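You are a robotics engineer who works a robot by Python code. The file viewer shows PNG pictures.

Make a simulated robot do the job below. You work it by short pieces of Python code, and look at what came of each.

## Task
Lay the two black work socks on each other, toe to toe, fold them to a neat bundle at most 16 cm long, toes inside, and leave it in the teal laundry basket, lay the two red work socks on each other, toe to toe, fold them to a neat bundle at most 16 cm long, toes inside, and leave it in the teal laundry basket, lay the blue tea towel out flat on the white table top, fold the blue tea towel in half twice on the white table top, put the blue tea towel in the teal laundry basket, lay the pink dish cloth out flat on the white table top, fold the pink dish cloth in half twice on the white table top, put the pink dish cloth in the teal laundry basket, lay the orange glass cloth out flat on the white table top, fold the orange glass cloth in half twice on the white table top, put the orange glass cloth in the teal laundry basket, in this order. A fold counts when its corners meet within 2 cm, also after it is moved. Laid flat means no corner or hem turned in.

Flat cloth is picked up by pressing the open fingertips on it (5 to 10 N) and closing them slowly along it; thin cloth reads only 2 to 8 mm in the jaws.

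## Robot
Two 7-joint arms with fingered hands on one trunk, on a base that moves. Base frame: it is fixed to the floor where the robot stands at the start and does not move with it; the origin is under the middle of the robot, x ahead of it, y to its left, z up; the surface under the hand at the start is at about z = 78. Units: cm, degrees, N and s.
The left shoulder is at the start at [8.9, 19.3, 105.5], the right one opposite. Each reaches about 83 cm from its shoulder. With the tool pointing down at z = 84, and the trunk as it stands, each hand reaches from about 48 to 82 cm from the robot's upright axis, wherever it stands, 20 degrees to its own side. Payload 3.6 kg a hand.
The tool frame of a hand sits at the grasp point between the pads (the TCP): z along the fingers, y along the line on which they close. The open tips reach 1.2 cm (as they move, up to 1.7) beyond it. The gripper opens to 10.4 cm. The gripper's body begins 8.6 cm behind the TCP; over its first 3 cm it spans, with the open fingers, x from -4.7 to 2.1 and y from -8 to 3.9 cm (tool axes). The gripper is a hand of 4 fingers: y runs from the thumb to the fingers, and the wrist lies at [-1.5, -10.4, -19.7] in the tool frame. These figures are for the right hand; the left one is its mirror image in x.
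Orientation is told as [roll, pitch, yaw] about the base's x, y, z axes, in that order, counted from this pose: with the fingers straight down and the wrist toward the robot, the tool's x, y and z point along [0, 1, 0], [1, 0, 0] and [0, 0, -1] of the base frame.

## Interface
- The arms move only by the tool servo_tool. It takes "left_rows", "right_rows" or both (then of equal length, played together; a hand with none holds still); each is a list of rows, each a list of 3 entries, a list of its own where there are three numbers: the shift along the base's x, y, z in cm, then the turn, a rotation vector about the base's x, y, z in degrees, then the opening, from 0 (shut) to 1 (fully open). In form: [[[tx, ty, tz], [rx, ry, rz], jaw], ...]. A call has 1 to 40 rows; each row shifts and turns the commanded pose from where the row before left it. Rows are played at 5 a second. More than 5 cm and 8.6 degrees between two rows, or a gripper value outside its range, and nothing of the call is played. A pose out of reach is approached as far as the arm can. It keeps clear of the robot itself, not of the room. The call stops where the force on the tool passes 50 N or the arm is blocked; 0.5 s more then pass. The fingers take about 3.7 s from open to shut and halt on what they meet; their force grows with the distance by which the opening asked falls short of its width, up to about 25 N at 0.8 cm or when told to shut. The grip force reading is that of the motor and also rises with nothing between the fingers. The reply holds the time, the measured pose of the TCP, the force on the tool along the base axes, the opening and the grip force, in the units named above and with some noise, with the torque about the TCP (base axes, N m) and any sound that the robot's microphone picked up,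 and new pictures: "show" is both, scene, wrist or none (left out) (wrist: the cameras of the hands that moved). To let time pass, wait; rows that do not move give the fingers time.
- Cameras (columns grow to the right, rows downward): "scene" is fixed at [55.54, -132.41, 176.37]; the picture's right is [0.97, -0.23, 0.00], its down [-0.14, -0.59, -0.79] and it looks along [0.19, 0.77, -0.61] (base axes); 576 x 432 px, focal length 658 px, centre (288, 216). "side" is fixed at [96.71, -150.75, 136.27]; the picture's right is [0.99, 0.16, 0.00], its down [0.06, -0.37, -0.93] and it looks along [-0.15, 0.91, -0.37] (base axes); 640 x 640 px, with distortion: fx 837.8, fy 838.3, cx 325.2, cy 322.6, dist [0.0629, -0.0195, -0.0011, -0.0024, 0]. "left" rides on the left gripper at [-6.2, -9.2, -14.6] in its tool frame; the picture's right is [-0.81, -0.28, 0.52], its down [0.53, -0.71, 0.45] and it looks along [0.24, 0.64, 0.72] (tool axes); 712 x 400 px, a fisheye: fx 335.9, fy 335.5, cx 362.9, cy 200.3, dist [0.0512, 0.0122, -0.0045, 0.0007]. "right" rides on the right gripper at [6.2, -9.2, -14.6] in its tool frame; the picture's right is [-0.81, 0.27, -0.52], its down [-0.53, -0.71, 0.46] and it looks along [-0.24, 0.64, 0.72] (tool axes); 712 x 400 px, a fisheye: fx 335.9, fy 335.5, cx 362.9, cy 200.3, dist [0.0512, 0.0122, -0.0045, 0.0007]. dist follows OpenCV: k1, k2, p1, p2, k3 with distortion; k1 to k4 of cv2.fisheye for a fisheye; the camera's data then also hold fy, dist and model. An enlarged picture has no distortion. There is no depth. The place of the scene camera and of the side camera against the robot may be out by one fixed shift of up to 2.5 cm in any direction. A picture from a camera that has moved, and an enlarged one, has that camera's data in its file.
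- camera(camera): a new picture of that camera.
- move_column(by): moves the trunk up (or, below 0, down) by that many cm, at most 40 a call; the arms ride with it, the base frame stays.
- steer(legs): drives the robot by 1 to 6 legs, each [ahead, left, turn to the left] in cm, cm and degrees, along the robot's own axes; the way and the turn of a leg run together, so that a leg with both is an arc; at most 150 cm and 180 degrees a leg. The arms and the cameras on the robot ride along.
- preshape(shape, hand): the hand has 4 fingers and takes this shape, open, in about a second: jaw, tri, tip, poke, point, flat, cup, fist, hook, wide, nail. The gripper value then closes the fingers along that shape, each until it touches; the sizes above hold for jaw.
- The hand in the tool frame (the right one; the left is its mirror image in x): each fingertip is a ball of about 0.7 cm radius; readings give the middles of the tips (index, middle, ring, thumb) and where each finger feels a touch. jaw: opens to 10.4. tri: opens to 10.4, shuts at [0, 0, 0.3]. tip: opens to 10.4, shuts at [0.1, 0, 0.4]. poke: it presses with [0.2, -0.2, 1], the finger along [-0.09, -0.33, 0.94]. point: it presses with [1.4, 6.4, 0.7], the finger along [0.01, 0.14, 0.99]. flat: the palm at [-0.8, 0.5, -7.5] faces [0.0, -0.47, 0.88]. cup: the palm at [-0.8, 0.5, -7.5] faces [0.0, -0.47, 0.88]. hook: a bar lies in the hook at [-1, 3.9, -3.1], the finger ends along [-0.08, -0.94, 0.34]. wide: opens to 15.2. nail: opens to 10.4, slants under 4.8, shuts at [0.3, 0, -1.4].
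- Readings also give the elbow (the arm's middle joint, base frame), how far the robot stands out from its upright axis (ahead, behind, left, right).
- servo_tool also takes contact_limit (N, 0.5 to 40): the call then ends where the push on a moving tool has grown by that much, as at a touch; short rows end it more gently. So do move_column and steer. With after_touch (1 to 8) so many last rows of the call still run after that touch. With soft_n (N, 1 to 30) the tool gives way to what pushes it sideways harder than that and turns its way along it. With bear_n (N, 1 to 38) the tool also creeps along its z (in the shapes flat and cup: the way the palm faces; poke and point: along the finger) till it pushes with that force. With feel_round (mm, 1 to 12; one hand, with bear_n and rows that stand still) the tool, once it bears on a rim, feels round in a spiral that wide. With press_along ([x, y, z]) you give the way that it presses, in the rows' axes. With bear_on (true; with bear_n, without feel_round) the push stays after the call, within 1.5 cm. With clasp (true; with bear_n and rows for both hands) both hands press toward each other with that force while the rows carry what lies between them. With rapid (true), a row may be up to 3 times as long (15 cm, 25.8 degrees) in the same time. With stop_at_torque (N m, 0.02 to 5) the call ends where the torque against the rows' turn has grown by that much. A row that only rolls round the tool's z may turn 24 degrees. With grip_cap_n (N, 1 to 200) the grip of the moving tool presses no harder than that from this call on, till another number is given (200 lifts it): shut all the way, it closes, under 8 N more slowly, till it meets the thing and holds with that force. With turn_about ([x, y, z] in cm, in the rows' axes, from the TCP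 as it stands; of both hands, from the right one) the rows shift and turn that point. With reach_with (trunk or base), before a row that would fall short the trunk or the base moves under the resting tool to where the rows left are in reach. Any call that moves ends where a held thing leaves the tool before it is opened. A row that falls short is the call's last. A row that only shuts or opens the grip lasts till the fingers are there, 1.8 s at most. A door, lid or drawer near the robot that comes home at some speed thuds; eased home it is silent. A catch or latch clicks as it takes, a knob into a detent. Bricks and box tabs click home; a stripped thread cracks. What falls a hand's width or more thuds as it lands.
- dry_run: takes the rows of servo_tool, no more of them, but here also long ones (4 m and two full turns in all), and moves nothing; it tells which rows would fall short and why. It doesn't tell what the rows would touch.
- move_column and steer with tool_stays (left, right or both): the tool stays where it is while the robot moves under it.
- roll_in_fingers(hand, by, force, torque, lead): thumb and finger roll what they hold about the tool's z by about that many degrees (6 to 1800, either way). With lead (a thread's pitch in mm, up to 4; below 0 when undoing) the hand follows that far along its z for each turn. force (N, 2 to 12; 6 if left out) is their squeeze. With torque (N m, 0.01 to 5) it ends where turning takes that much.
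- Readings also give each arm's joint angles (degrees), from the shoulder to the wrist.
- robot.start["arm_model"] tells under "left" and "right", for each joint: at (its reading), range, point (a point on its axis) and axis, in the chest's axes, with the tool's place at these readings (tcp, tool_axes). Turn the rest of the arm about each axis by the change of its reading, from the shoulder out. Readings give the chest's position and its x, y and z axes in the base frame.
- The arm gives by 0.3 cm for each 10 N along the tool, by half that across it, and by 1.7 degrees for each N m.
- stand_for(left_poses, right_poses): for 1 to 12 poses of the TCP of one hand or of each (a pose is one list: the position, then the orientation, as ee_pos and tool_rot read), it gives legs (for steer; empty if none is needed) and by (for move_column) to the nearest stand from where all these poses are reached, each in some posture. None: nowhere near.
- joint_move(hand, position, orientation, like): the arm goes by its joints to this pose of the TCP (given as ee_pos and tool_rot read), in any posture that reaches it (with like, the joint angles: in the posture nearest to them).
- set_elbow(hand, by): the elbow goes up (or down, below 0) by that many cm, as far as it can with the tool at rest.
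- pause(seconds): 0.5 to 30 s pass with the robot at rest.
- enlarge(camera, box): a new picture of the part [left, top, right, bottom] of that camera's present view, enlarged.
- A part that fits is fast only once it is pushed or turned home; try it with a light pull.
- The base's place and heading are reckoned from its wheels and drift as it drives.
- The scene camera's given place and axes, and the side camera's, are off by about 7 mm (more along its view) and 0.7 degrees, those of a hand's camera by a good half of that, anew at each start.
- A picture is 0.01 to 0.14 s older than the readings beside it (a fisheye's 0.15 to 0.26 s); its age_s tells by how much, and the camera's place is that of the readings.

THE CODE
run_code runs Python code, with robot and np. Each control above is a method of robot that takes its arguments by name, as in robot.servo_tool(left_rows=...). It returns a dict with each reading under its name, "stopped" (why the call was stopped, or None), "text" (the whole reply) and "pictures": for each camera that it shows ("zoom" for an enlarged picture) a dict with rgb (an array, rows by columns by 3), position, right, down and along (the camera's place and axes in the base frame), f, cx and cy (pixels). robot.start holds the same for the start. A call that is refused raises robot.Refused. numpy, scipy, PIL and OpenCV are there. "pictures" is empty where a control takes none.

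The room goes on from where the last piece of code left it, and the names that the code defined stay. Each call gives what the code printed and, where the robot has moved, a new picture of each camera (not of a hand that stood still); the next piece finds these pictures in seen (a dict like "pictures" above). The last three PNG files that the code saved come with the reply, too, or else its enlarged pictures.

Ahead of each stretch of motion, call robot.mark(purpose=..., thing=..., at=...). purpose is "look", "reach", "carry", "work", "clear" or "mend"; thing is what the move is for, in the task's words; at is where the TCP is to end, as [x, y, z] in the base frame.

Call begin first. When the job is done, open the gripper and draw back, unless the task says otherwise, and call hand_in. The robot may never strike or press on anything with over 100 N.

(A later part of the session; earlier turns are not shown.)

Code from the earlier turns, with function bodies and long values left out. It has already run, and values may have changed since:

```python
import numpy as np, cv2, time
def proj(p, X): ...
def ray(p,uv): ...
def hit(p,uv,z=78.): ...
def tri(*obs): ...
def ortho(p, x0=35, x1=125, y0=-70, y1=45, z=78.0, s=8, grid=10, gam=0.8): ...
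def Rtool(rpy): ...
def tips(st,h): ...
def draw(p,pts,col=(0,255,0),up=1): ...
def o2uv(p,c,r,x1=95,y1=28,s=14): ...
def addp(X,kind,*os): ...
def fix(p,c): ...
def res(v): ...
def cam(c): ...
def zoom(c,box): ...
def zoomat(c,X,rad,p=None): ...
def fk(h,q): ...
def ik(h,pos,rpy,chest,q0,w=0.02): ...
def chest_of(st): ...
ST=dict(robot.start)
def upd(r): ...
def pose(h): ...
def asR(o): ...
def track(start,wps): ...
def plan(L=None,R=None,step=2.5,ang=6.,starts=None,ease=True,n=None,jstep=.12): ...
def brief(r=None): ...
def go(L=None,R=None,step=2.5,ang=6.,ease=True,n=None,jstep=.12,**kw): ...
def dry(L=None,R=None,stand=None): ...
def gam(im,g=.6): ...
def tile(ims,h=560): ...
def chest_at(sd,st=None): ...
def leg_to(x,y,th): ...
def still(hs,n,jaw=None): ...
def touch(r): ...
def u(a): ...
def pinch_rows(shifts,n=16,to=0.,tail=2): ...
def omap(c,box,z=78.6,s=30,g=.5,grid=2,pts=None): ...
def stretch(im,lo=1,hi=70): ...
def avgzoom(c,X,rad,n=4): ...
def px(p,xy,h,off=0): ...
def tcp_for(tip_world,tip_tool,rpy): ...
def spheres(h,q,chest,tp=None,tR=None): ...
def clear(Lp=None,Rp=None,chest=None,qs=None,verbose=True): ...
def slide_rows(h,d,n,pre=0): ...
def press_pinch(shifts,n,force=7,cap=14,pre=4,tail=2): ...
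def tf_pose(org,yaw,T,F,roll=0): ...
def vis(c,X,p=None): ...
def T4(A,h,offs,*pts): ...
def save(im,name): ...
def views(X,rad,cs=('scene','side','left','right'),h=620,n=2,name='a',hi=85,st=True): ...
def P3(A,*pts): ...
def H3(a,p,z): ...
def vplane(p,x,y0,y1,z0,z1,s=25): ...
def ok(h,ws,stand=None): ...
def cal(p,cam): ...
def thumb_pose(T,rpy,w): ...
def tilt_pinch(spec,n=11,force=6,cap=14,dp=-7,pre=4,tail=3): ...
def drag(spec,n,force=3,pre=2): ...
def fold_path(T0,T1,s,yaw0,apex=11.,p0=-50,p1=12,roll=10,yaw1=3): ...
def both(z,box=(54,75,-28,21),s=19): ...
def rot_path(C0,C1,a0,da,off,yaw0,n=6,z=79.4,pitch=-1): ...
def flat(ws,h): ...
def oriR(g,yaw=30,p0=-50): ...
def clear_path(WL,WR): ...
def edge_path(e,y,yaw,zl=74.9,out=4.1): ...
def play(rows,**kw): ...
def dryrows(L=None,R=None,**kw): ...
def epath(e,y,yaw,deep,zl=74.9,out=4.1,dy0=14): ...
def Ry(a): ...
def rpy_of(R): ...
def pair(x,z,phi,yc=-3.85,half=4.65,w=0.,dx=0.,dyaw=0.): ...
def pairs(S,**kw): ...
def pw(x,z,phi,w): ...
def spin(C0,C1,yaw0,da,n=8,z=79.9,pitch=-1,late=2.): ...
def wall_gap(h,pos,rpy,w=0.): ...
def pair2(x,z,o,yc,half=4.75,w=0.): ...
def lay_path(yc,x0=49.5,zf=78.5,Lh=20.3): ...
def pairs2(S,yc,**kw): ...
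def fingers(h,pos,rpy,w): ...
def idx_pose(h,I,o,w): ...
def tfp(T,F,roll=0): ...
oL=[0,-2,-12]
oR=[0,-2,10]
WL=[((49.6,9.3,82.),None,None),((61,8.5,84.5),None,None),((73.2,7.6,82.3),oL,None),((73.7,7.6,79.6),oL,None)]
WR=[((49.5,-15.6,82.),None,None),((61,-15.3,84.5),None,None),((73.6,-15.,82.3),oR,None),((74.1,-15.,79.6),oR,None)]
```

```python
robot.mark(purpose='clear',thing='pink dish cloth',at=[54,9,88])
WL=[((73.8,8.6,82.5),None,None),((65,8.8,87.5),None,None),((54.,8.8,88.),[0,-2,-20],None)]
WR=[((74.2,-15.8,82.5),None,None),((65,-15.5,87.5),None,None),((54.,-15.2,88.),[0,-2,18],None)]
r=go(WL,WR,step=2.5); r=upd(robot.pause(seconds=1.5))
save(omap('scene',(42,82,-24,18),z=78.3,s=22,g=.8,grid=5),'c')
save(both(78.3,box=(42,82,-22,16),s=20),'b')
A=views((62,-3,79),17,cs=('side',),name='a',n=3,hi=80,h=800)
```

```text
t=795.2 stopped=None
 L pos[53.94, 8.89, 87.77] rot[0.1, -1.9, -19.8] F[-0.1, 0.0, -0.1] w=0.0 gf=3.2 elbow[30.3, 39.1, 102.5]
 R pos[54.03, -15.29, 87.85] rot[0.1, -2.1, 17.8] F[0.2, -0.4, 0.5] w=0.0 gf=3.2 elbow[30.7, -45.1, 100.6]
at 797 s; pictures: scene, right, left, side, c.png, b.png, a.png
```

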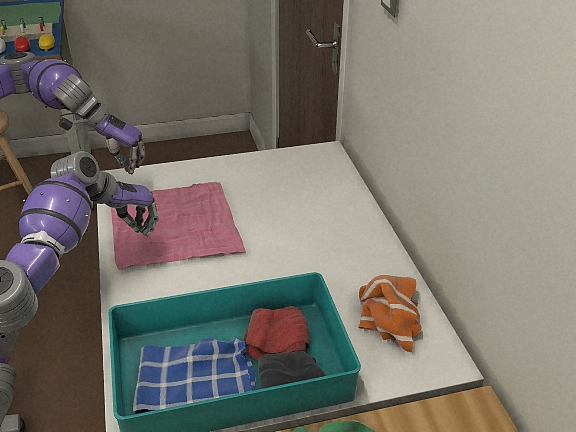

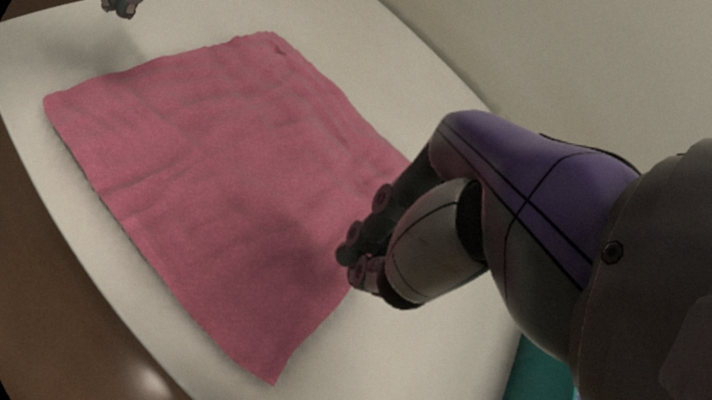

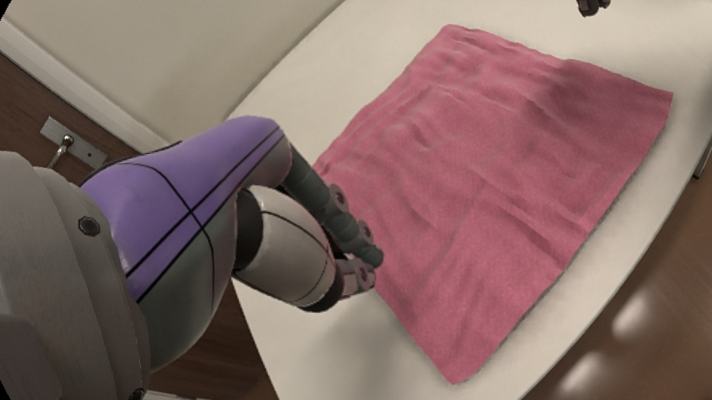

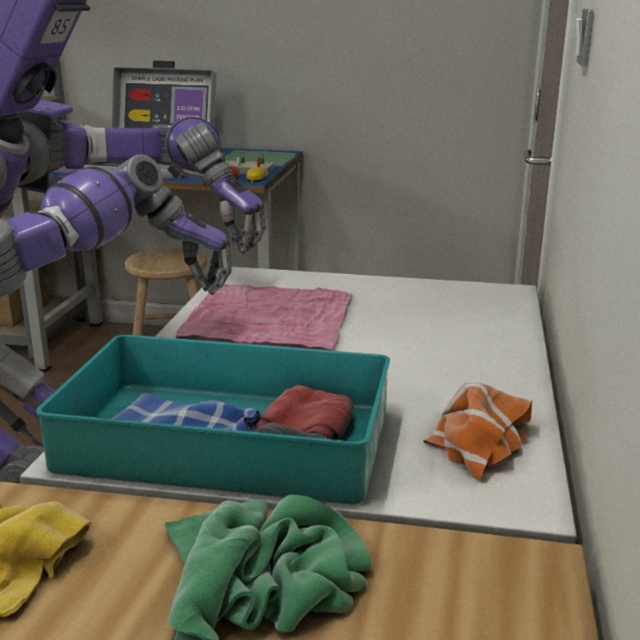

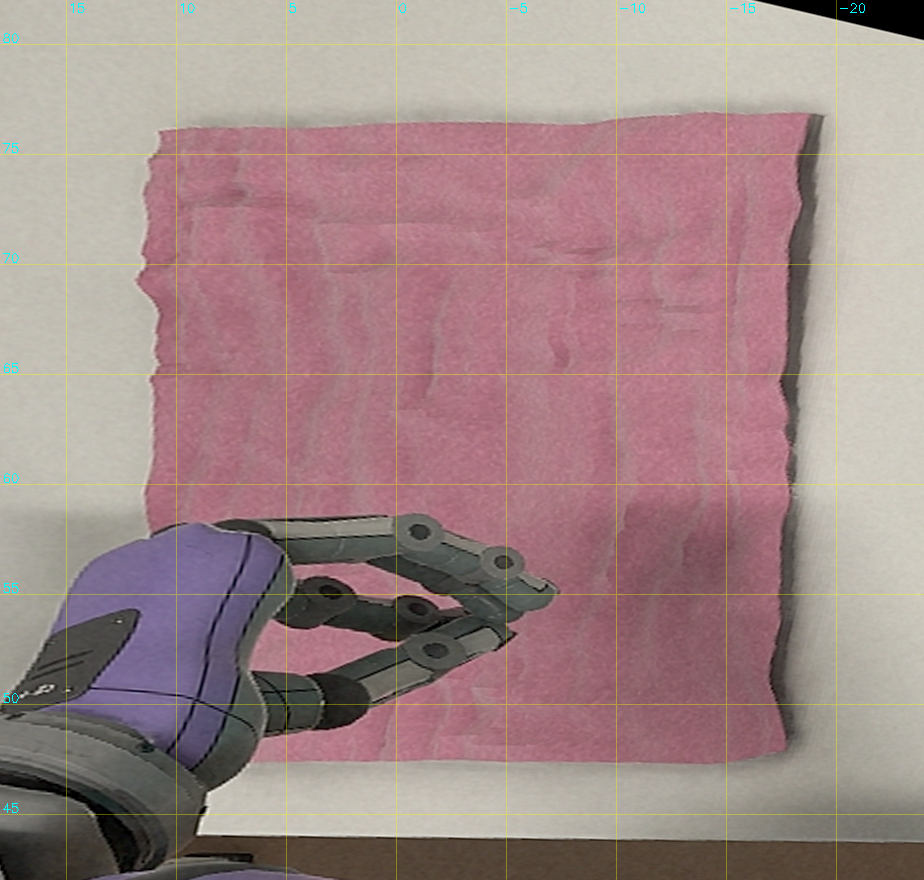

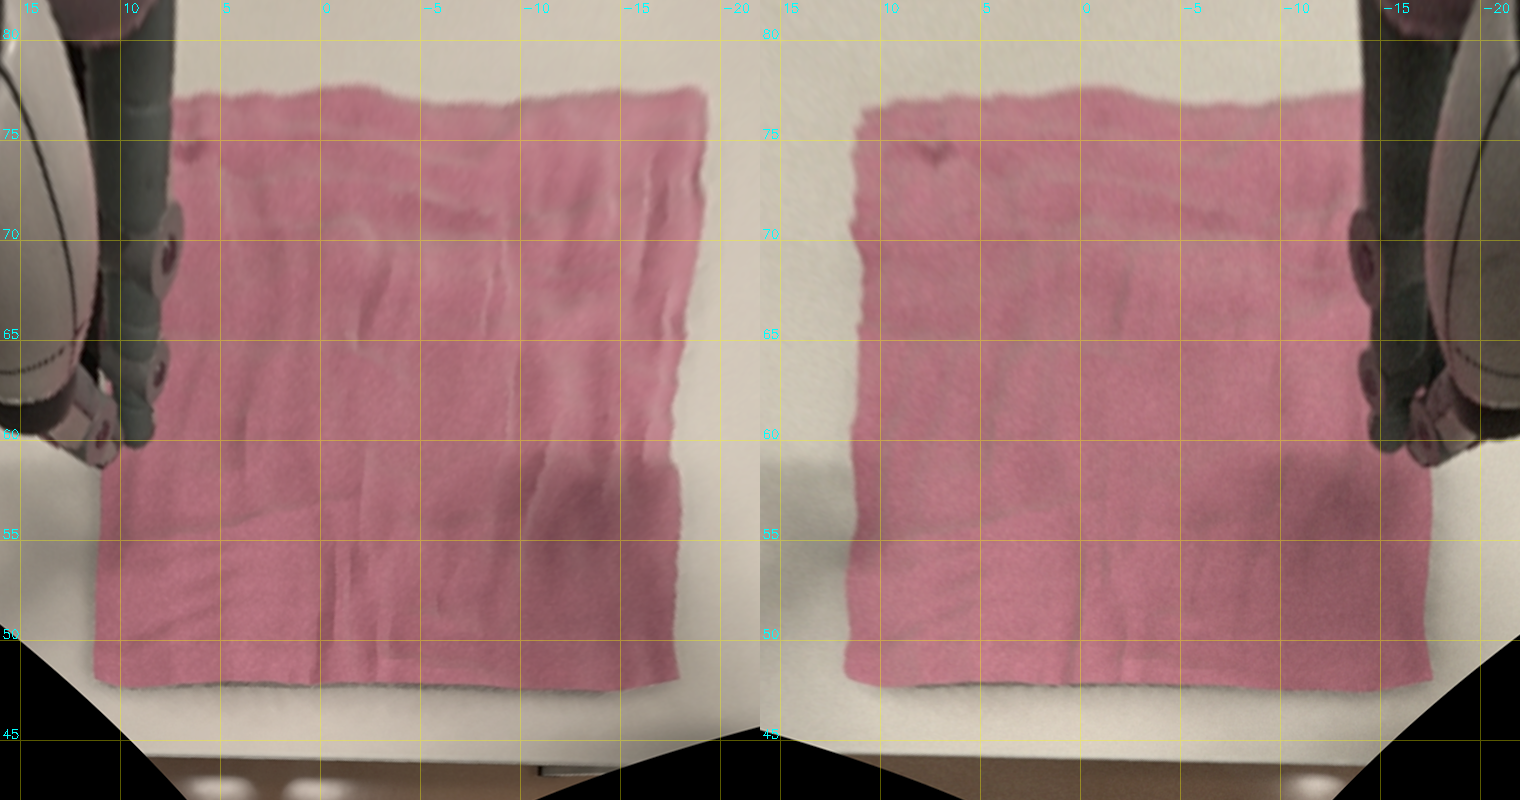

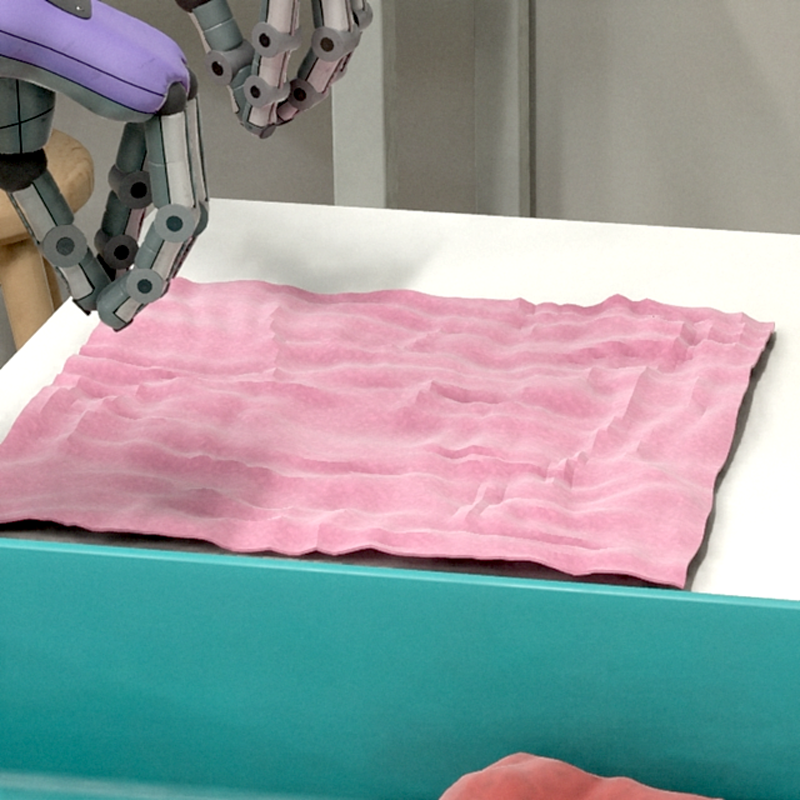

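```python
save(np.hstack([omap('scene',(40,82,-25,20),z=78.3,s=20,g=.8,grid=5),omap('side',(40,82,-25,20),z=78.3,s=20,g=.8,grid=5)]),'a')
save(both(78.3,(40,82,-25,20),20),'b')
save(tile([cam('scene')['rgb'],cam('side')['rgb']],700),'c')
brief()
```

```text
t=796.7 stopped=None
 L pos[53.95, 8.88, 87.78] rot[0.1, -1.9, -19.8] F[-0.1, -0.1, -0.2] w=0.0 gf=3.1 elbow[30.3, 39.1, 102.5]
 R pos[54.05, -15.28, 87.87] rot[0.1, -2.1, 17.8] F[0.1, -0.4, 0.6] w=0.0 gf=2.8 elbow[30.7, -45.1, 100.7]
at 797 s; pictures: a.png, b.png, c.png
```

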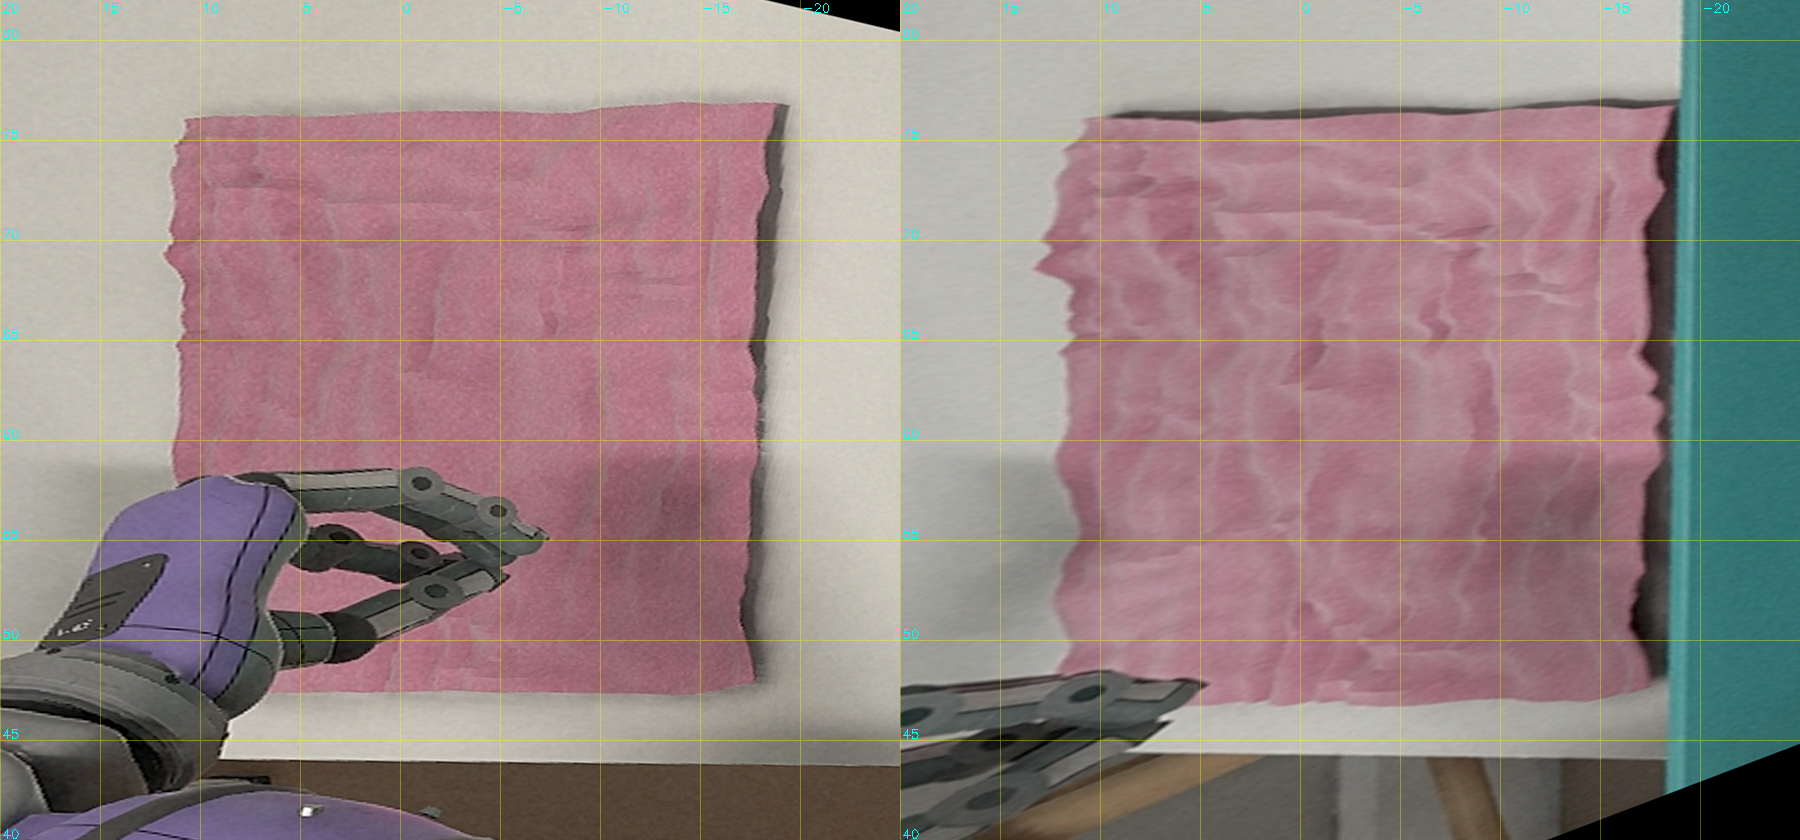

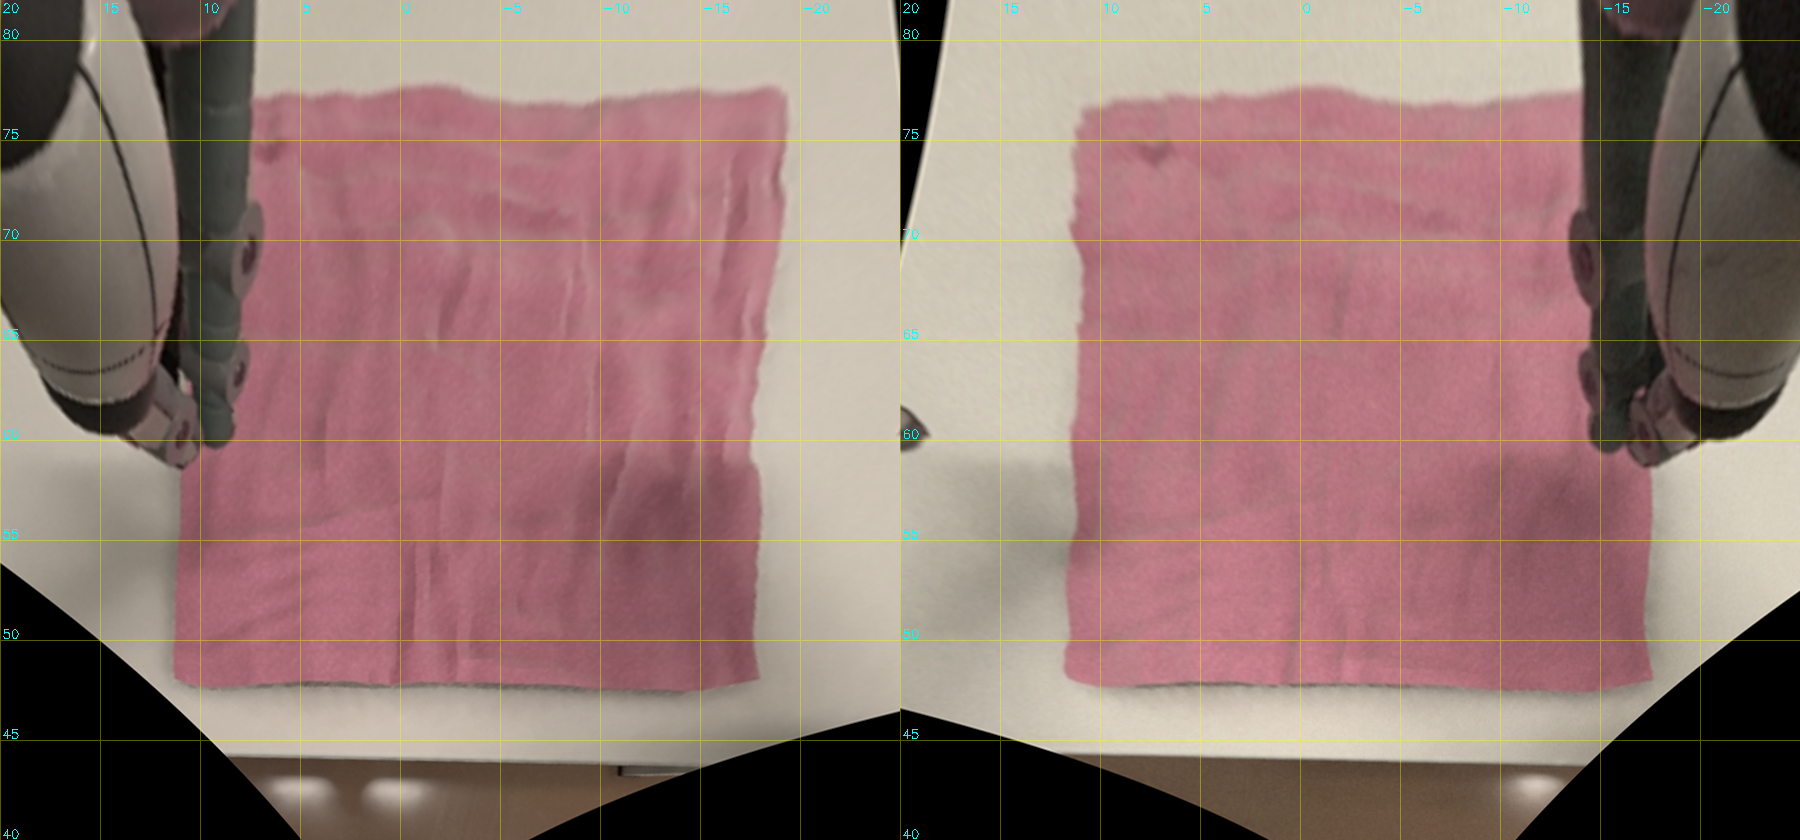

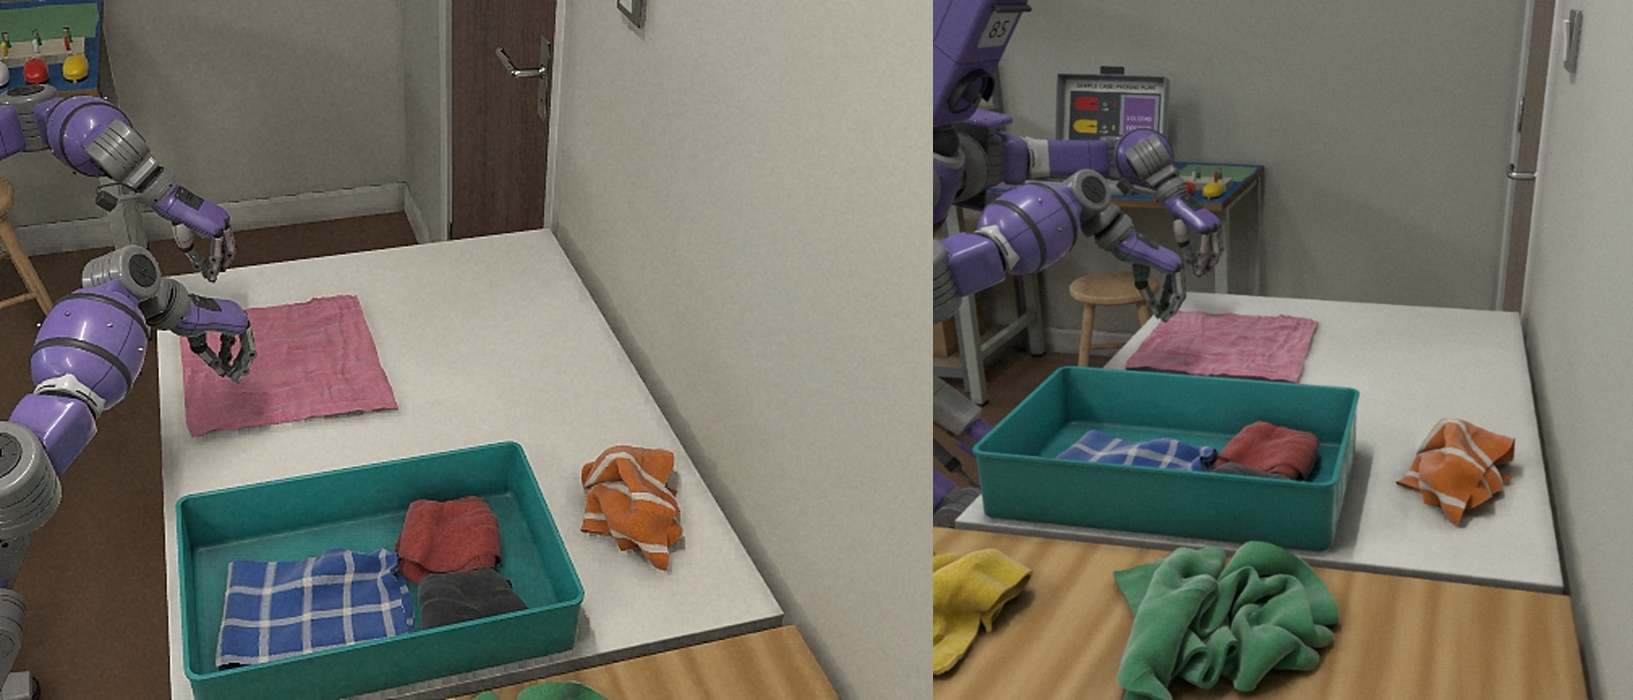

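```python
robot.mark(purpose='reach',thing='pink dish cloth',at=[52.2,8.7,79.3])
go(L=[((52.6,8.7,82.5),[0,-2,-20],0),((52.2,8.7,79.6),[0,-2,-20],0)],R=[((52.6,-15.0,82.5),[0,-2,18],0),((52.2,-15.0,79.7),[0,-2,18],0)],step=2.0)
robot.mark(purpose='work',thing='pink dish cloth',at=[46.2,9.0,79.2])
r=drag({'left':(-6.0,.3),'right':(-6.25,-.3)},n=8,force=3,pre=3); touch(r)
save(both(78.3,(36,78,-25,20),20),'b')
save(np.hstack([omap('scene',(36,78,-25,20),z=78.3,s=20,g=.8,grid=5),omap('side',(36,78,-25,20),z=78.3,s=20,g=.8,grid=5)]),'a')
```

```text
t=798.5 stopped=None
 L pos[52.21, 8.73, 79.59] rot[0.1, -1.9, -19.8] F[0.0, 0.0, -0.1] w=0.0 gf=2.7 elbow[29.0, 39.6, 99.2]
 R pos[52.18, -15.02, 79.64] rot[0.0, -1.6, 18.2] F[0.2, 0.0, 0.5] w=0.0 gf=2.8 elbow[29.0, -45.6, 97.3]
t=801.2 stopped=None
 L pos[46.29, 9.04, 79.23] rot[0.2, -2.1, -19.8] F[0.9, 0.1, 4.3] w=0.0 gf=8.1 elbow[26.4, 41.4, 98.7]
 R pos[45.99, -15.34, 79.42] rot[0.0, -1.8, 18.3] F[0.8, -0.2, 3.6] w=0.0 gf=12.2 elbow[26.4, -47.5, 97.0]
   left_fingertips: [[-0.64, 0.26, 0.45], [1.11, 0.19, 0.39], [2.65, 0.05, 0.11], [0.19, -0.37, 0.29]]
   right_fingertips: [[0.61, 0.14, 0.39], [-1.13, 0.4, 0.55], [-2.76, 0.0, 0.08], [-0.31, 0.04, 0.16]]
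at 804 s; pictures: scene, right, left, side, b.png, a.png
```

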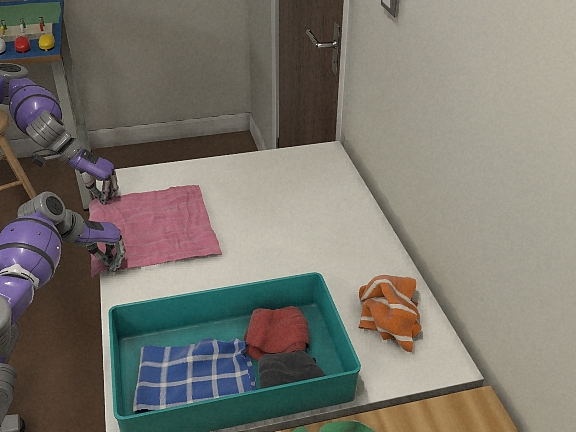

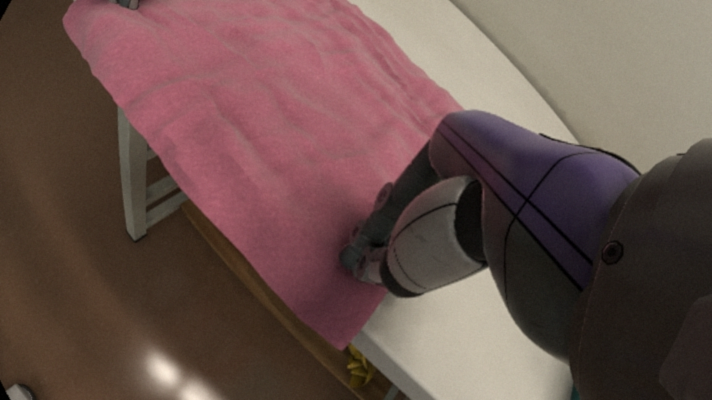

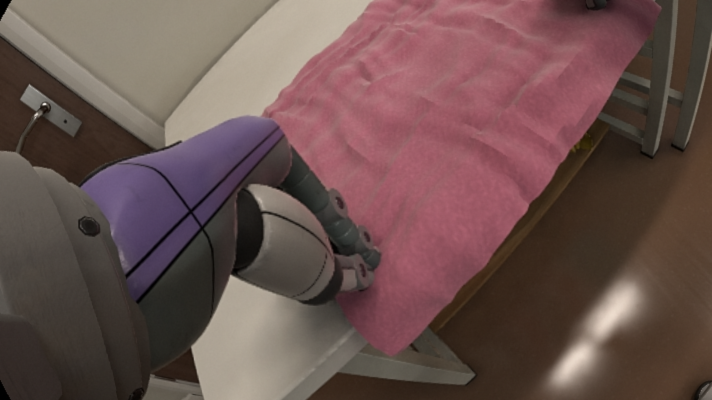

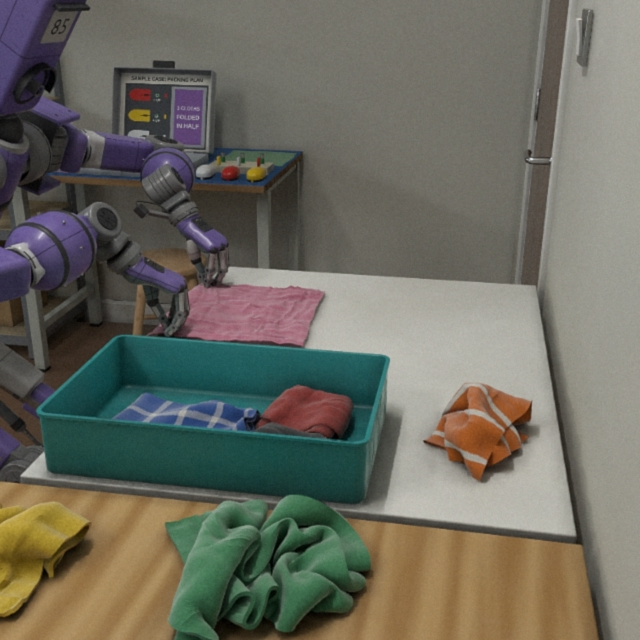

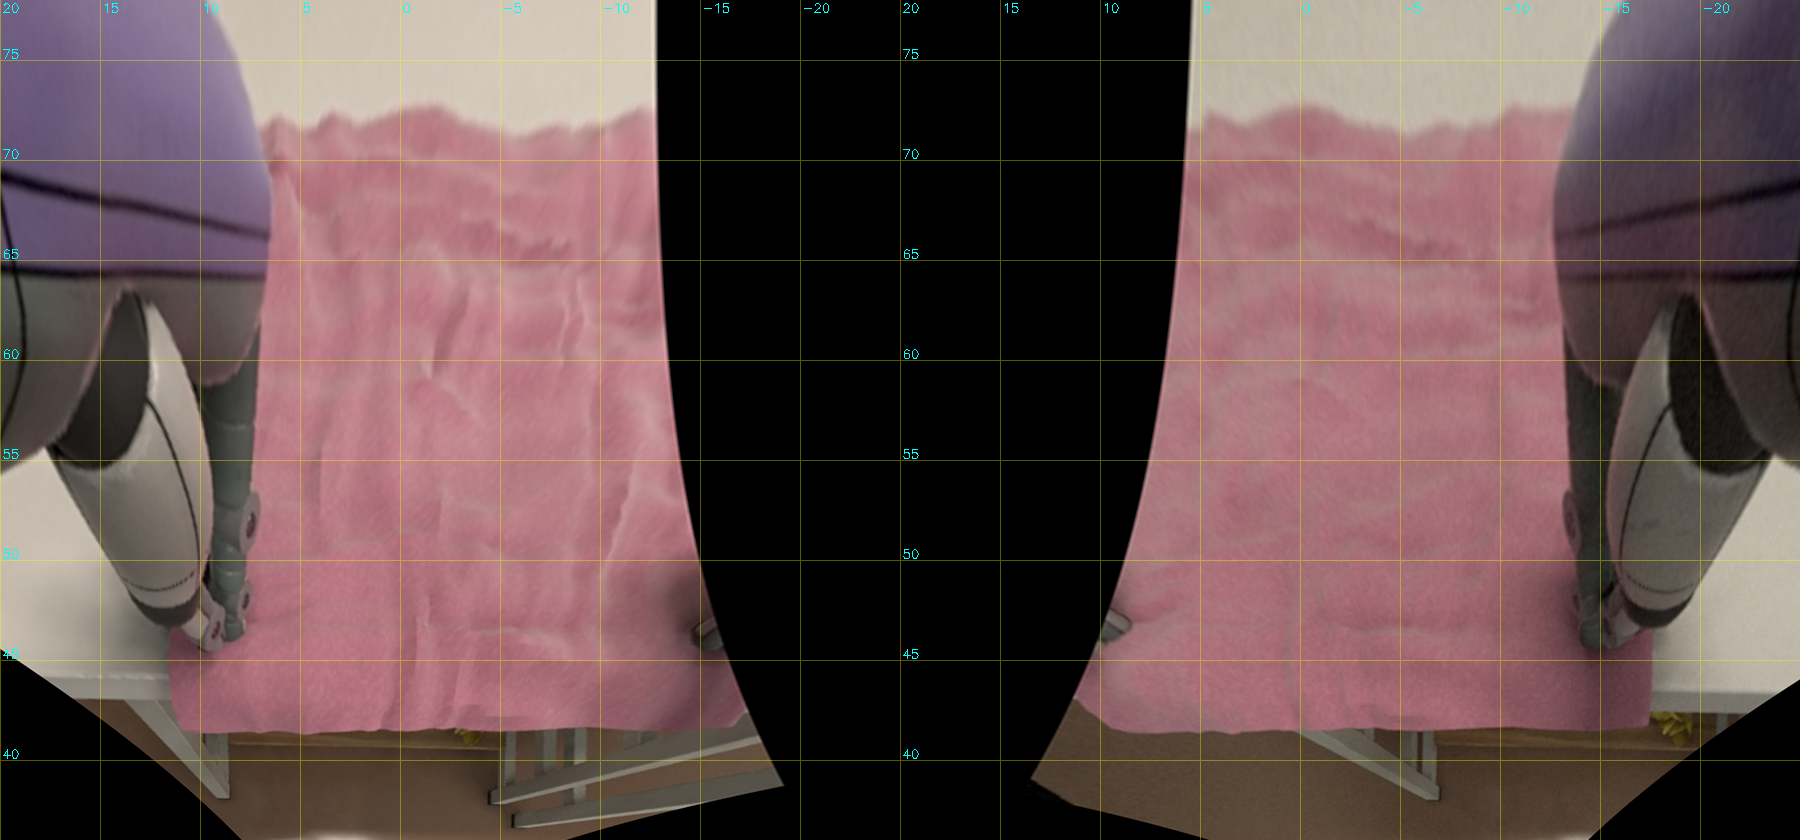

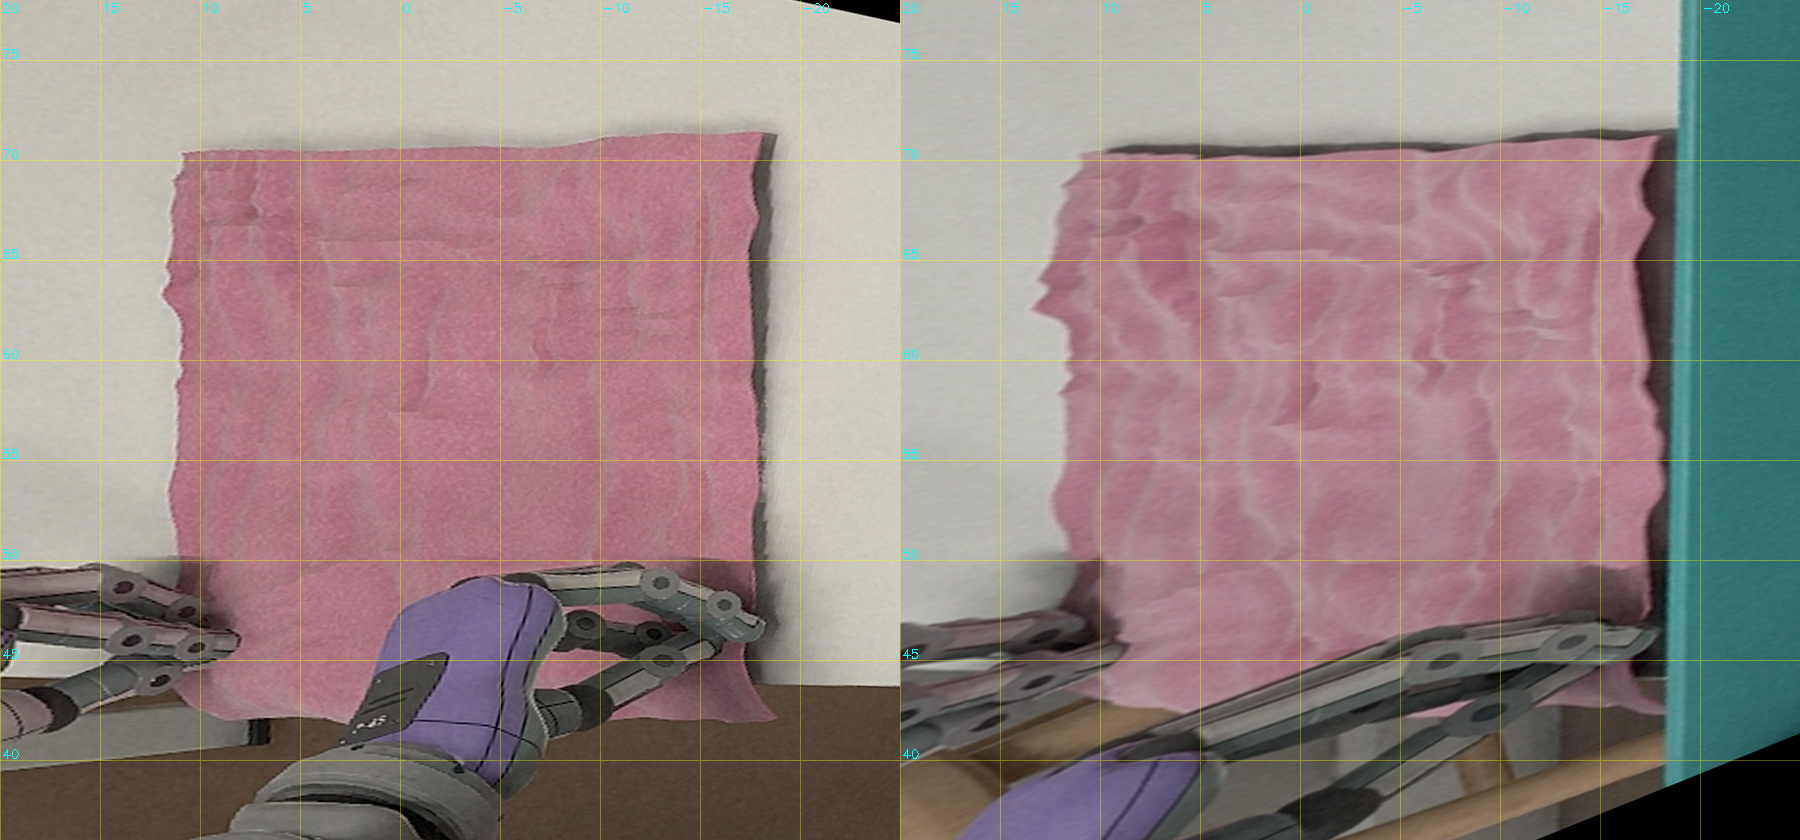

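```python
brief()
A=views([42.5,10.5,77.7],4.5,cs=('scene','left','right'),name='a',h=600)
B=views([42.3,-17,77.7],4.5,cs=('scene','side','left','right'),name='b',h=460)
print([ (a['off'],a['h']) for a in A],[(a['off'],a['h']) for a in B])
```

```text
t=801.2 stopped=None
 L pos[46.29, 9.04, 79.23] rot[0.2, -2.1, -19.8] F[0.9, 0.1, 4.3] w=0.0 gf=8.1 elbow[26.4, 41.4, 98.7]
 R pos[45.99, -15.34, 79.42] rot[0.0, -1.8, 18.3] F[0.8, -0.2, 3.6] w=0.0 gf=12.2 elbow[26.4, -47.5, 97.0]
[(np.int64(0), 569), (np.int64(758), 569), (np.int64(1327), 569)] [(np.int64(0), 437), (np.int64(582), 437), (np.int64(1019), 437), (np.int64(1456), 437)]
at 813 s; pictures: a.png, b.png
```

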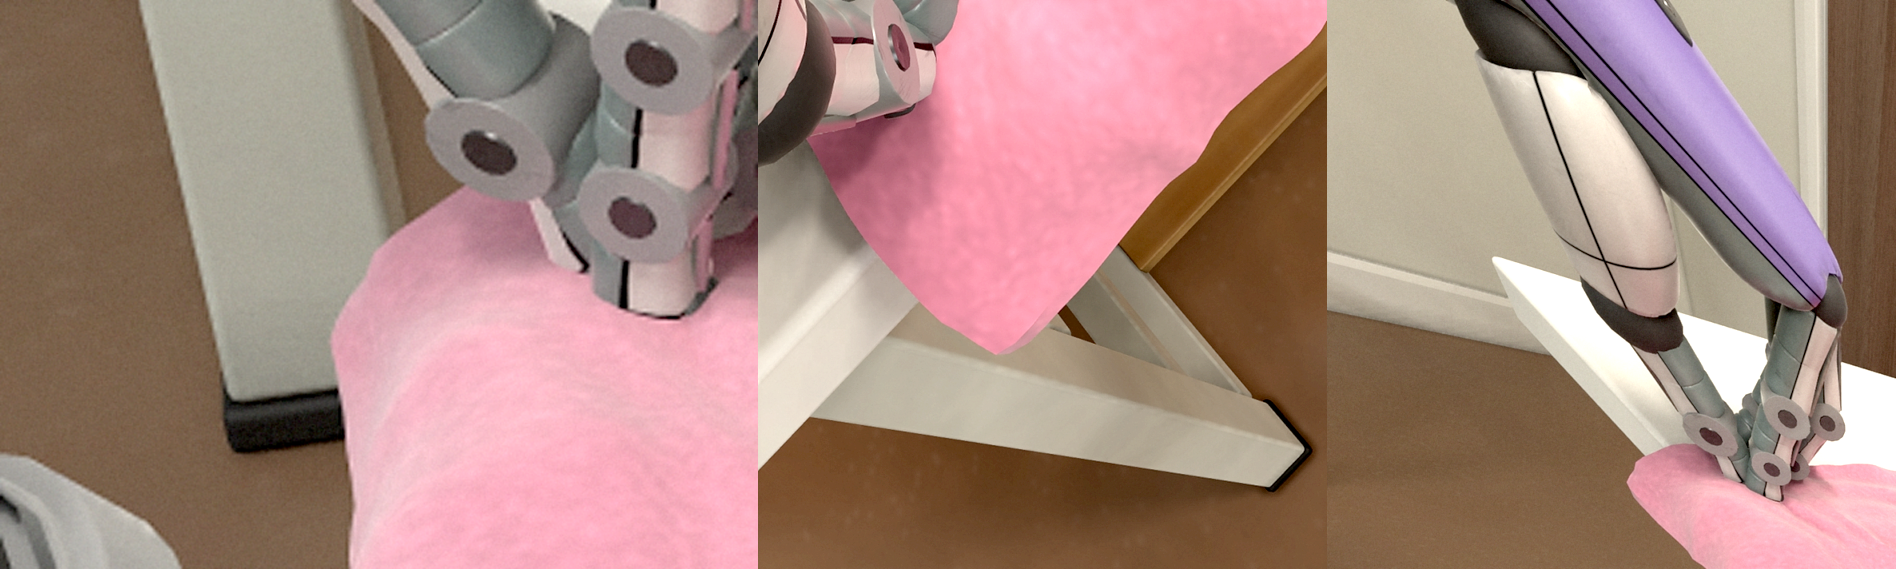

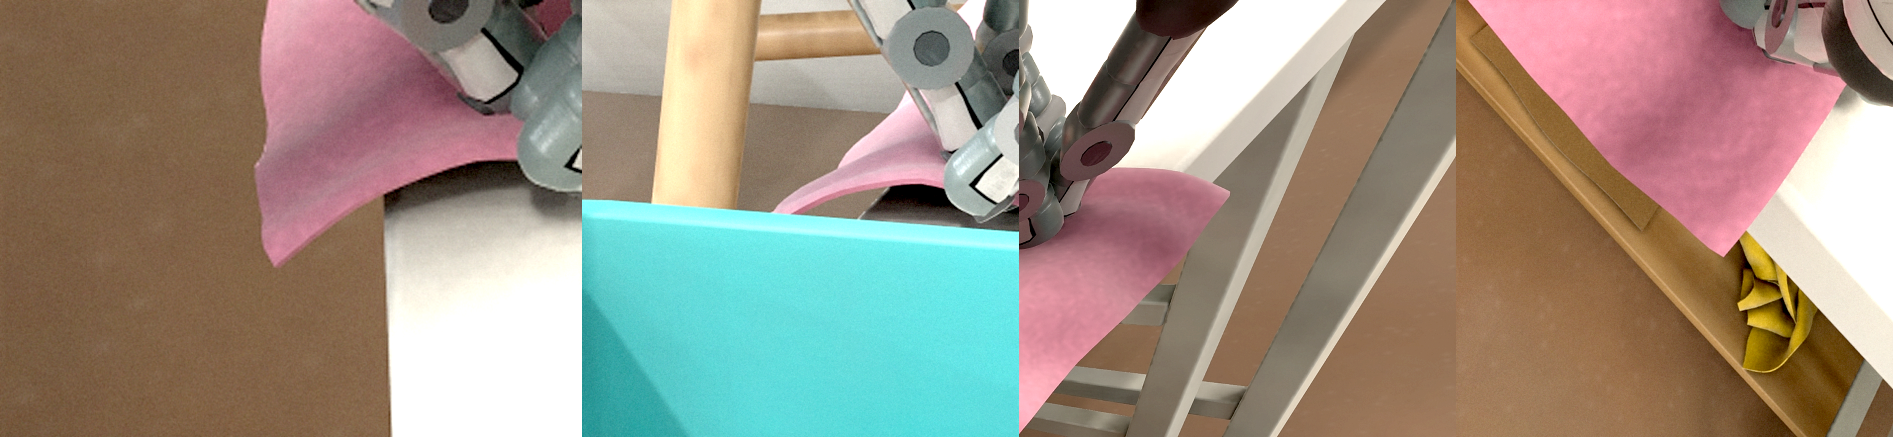

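```python
print(P3(B,(277,266),None,(1230,192),(1724,255)))
print(P3(A,(335,335),(998,354),(1630,483)))
print(H3(A[1],(998,354),78.0),H3(A[1],(998,354),77.5))
yL,yR=9.2,-15.5
eL,eR=44.05,43.72
def lift0(h): 
    p=np.array(ST[h+'_ee_pos']); return p
pl=epath(eL,yL,-28,False,zl=75.4,out=4.4,dy0=15); pr=epath(eR,yR,28,False,zl=75.4,out=4.4,dy0=15)
WL=[(lift0('left')+[-.2,0,2.0],[0,-5,-22],0.)]+[((44.5,10,82.5),[0,-24,-34],.2)]+pl
WR=[(lift0('right')+[-.2,0,2.0],[0,-5,20],0.)]+[((44.2,-16.2,82.5),[0,-24,34],.2)]+pr
for w in WL: print(np.round(w[0],1),w[1],round(w[2],2),fingers('left',w[0],w[1],w[2]*10.45)[[0,2,3]].tolist())
print(dryrows(WL,WR,step=2.0)); clear_path(WL,WR)
```

```text
(array([ 42.06, -17.8 ,  77.5 ]), [0.12, 0.06, 0.13])
(array([42.05, 11.16, 76.89]), [0.39, 0.18, 0.24])
[41.68 10.98 78.  ] [41.9  11.13 77.5 ]
[46.1  9.  81.2] [0, -5, -22] 0.0 [[46.5, 8.2, 80.9], [47.9, 11.3, 81.3], [45.4, 9.3, 80.9]]
[44.5 10.  82.5] [0, -24, -34] 0.2 [[45.6, 8.5, 82.8], [47.4, 11.3, 83.3], [43.2, 10.9, 81.5]]
[41.1  9.3 80.5] [0, -43, np.int64(-43)] 0.44 [[42.5, 7.2, 82.2], [44.7, 9.8, 82.6], [39.6, 10.7, 78.2]]
[41.4  8.8 78.2] [0, -52, np.int64(-34)] 0.5 [[43.0, 7.0, 80.6], [44.7, 9.9, 80.9], [39.8, 9.8, 75.3]]
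[44.4  8.3 78.2] [0, -52, np.int64(-28)] 0.5 [[46.2, 6.7, 80.6], [47.5, 9.8, 80.9], [42.7, 9.2, 75.3]]
[44.7  8.3 78.5] [0, -52, np.int64(-28)] 0.5 [[46.5, 6.7, 80.9], [47.9, 9.8, 81.2], [43.1, 9.2, 75.6]]
[44.7  8.3 78.9] [0, -52, np.int64(-28)] 0.49 [[46.5, 6.7, 81.2], [47.8, 9.8, 81.5], [43.1, 9.2, 76.0]]
[44.6  8.4 79. ] [0, -52, np.int64(-28)] 0.46 [[46.2, 6.8, 81.2], [47.6, 9.9, 81.5], [43.0, 9.2, 76.2]]
[44.3  8.6 79.7] [0, -52, np.int64(-28)] 0.35 [[45.7, 7.1, 81.5], [47.0, 10.2, 81.8], [43.0, 9.2, 77.4]]
N=16 left hand would fall short: row 7 (row 7: joint 4 at its end (1 is at the shoulder); short by 1.1 cm and 6.0 degrees; another posture of the arm reaches the last pose; with reach_with the robot looks for a place from which the rows are in reach) | right hand would fall short: row 5, 6, 7, 8, 9 (row 5: joint 4 at its end (1 is at the shoulder); short by 0.6 cm and 6.0 degrees; another posture of the arm reaches the last pose; with reach_with the robot looks for a place from which the rows are in reach)
(14.3, 'cam', 'cam') (18.6, 'fingers', 'fingers') (18.5, 'fingers', 'fingers') (19.0, 'fingers', 'fingers') (18.3, 'fingers', 'fingers') (19.0, 'fingers', 'fingers') (18.3, 'fingers', 'fingers') (18.3, 'fingers', 'fingers') (18.6, 'fingers', 'fingers')
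at 815 s; pictures: scene, side
```

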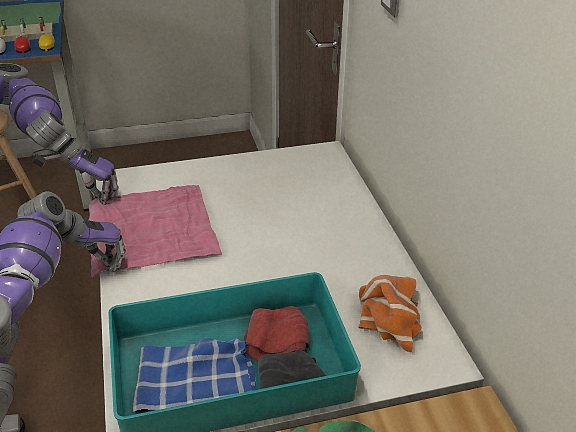

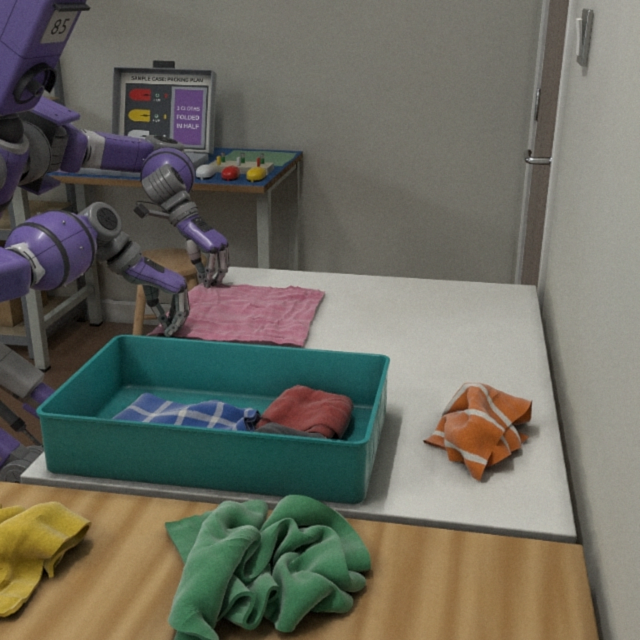

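```python
def epath2(e,y,yaw,zl=75.7,out=3.8,dy0=18,dy1=11,p1=-49,dy2=3,top=77.5):
    s=float(np.sign(yaw))
    S=[(-out,1.2,78.4,-41,4.4,dy0),(-out+.3,.6,zl+.1,p1,5.0,dy1),(-1.5,0,zl,-52,5.1,dy2),(-1.0,0,zl+.4,-52,5.0,0),(-1.0,0,top,-52,3.7,0)]
    return [thumb_pose((e+a,y-s*b,z),[0,p,yaw+s*dy],w) for a,b,z,p,w,dy in S]
for yw,dy0,dy1 in [(28,18,11),(30,18,12),(32,18,12)]:
    pl=epath2(eL,yL,-yw,dy0=dy0,dy1=dy1); pr=epath2(eR,yR,yw,dy0=dy0,dy1=dy1)
    WL=[(lift0('left')+[-.2,0,2.0],[0,-5,-24],0.)]+[((44.3,10,82.7),[0,-23,-37],.2)]+pl
    WR=[(lift0('right')+[-.2,0,2.0],[0,-5,23],0.)]+[((44.0,-16.2,82.7),[0,-23,37],.2)]+pr
    print(yw,dryrows(WL,WR,step=1.6,ang=5))
```

```text
28 N=17 every row is in reach
30 N=18 every row is in reach
32 N=18 every row is in reach
at 817 s; pictures: scene, side
```

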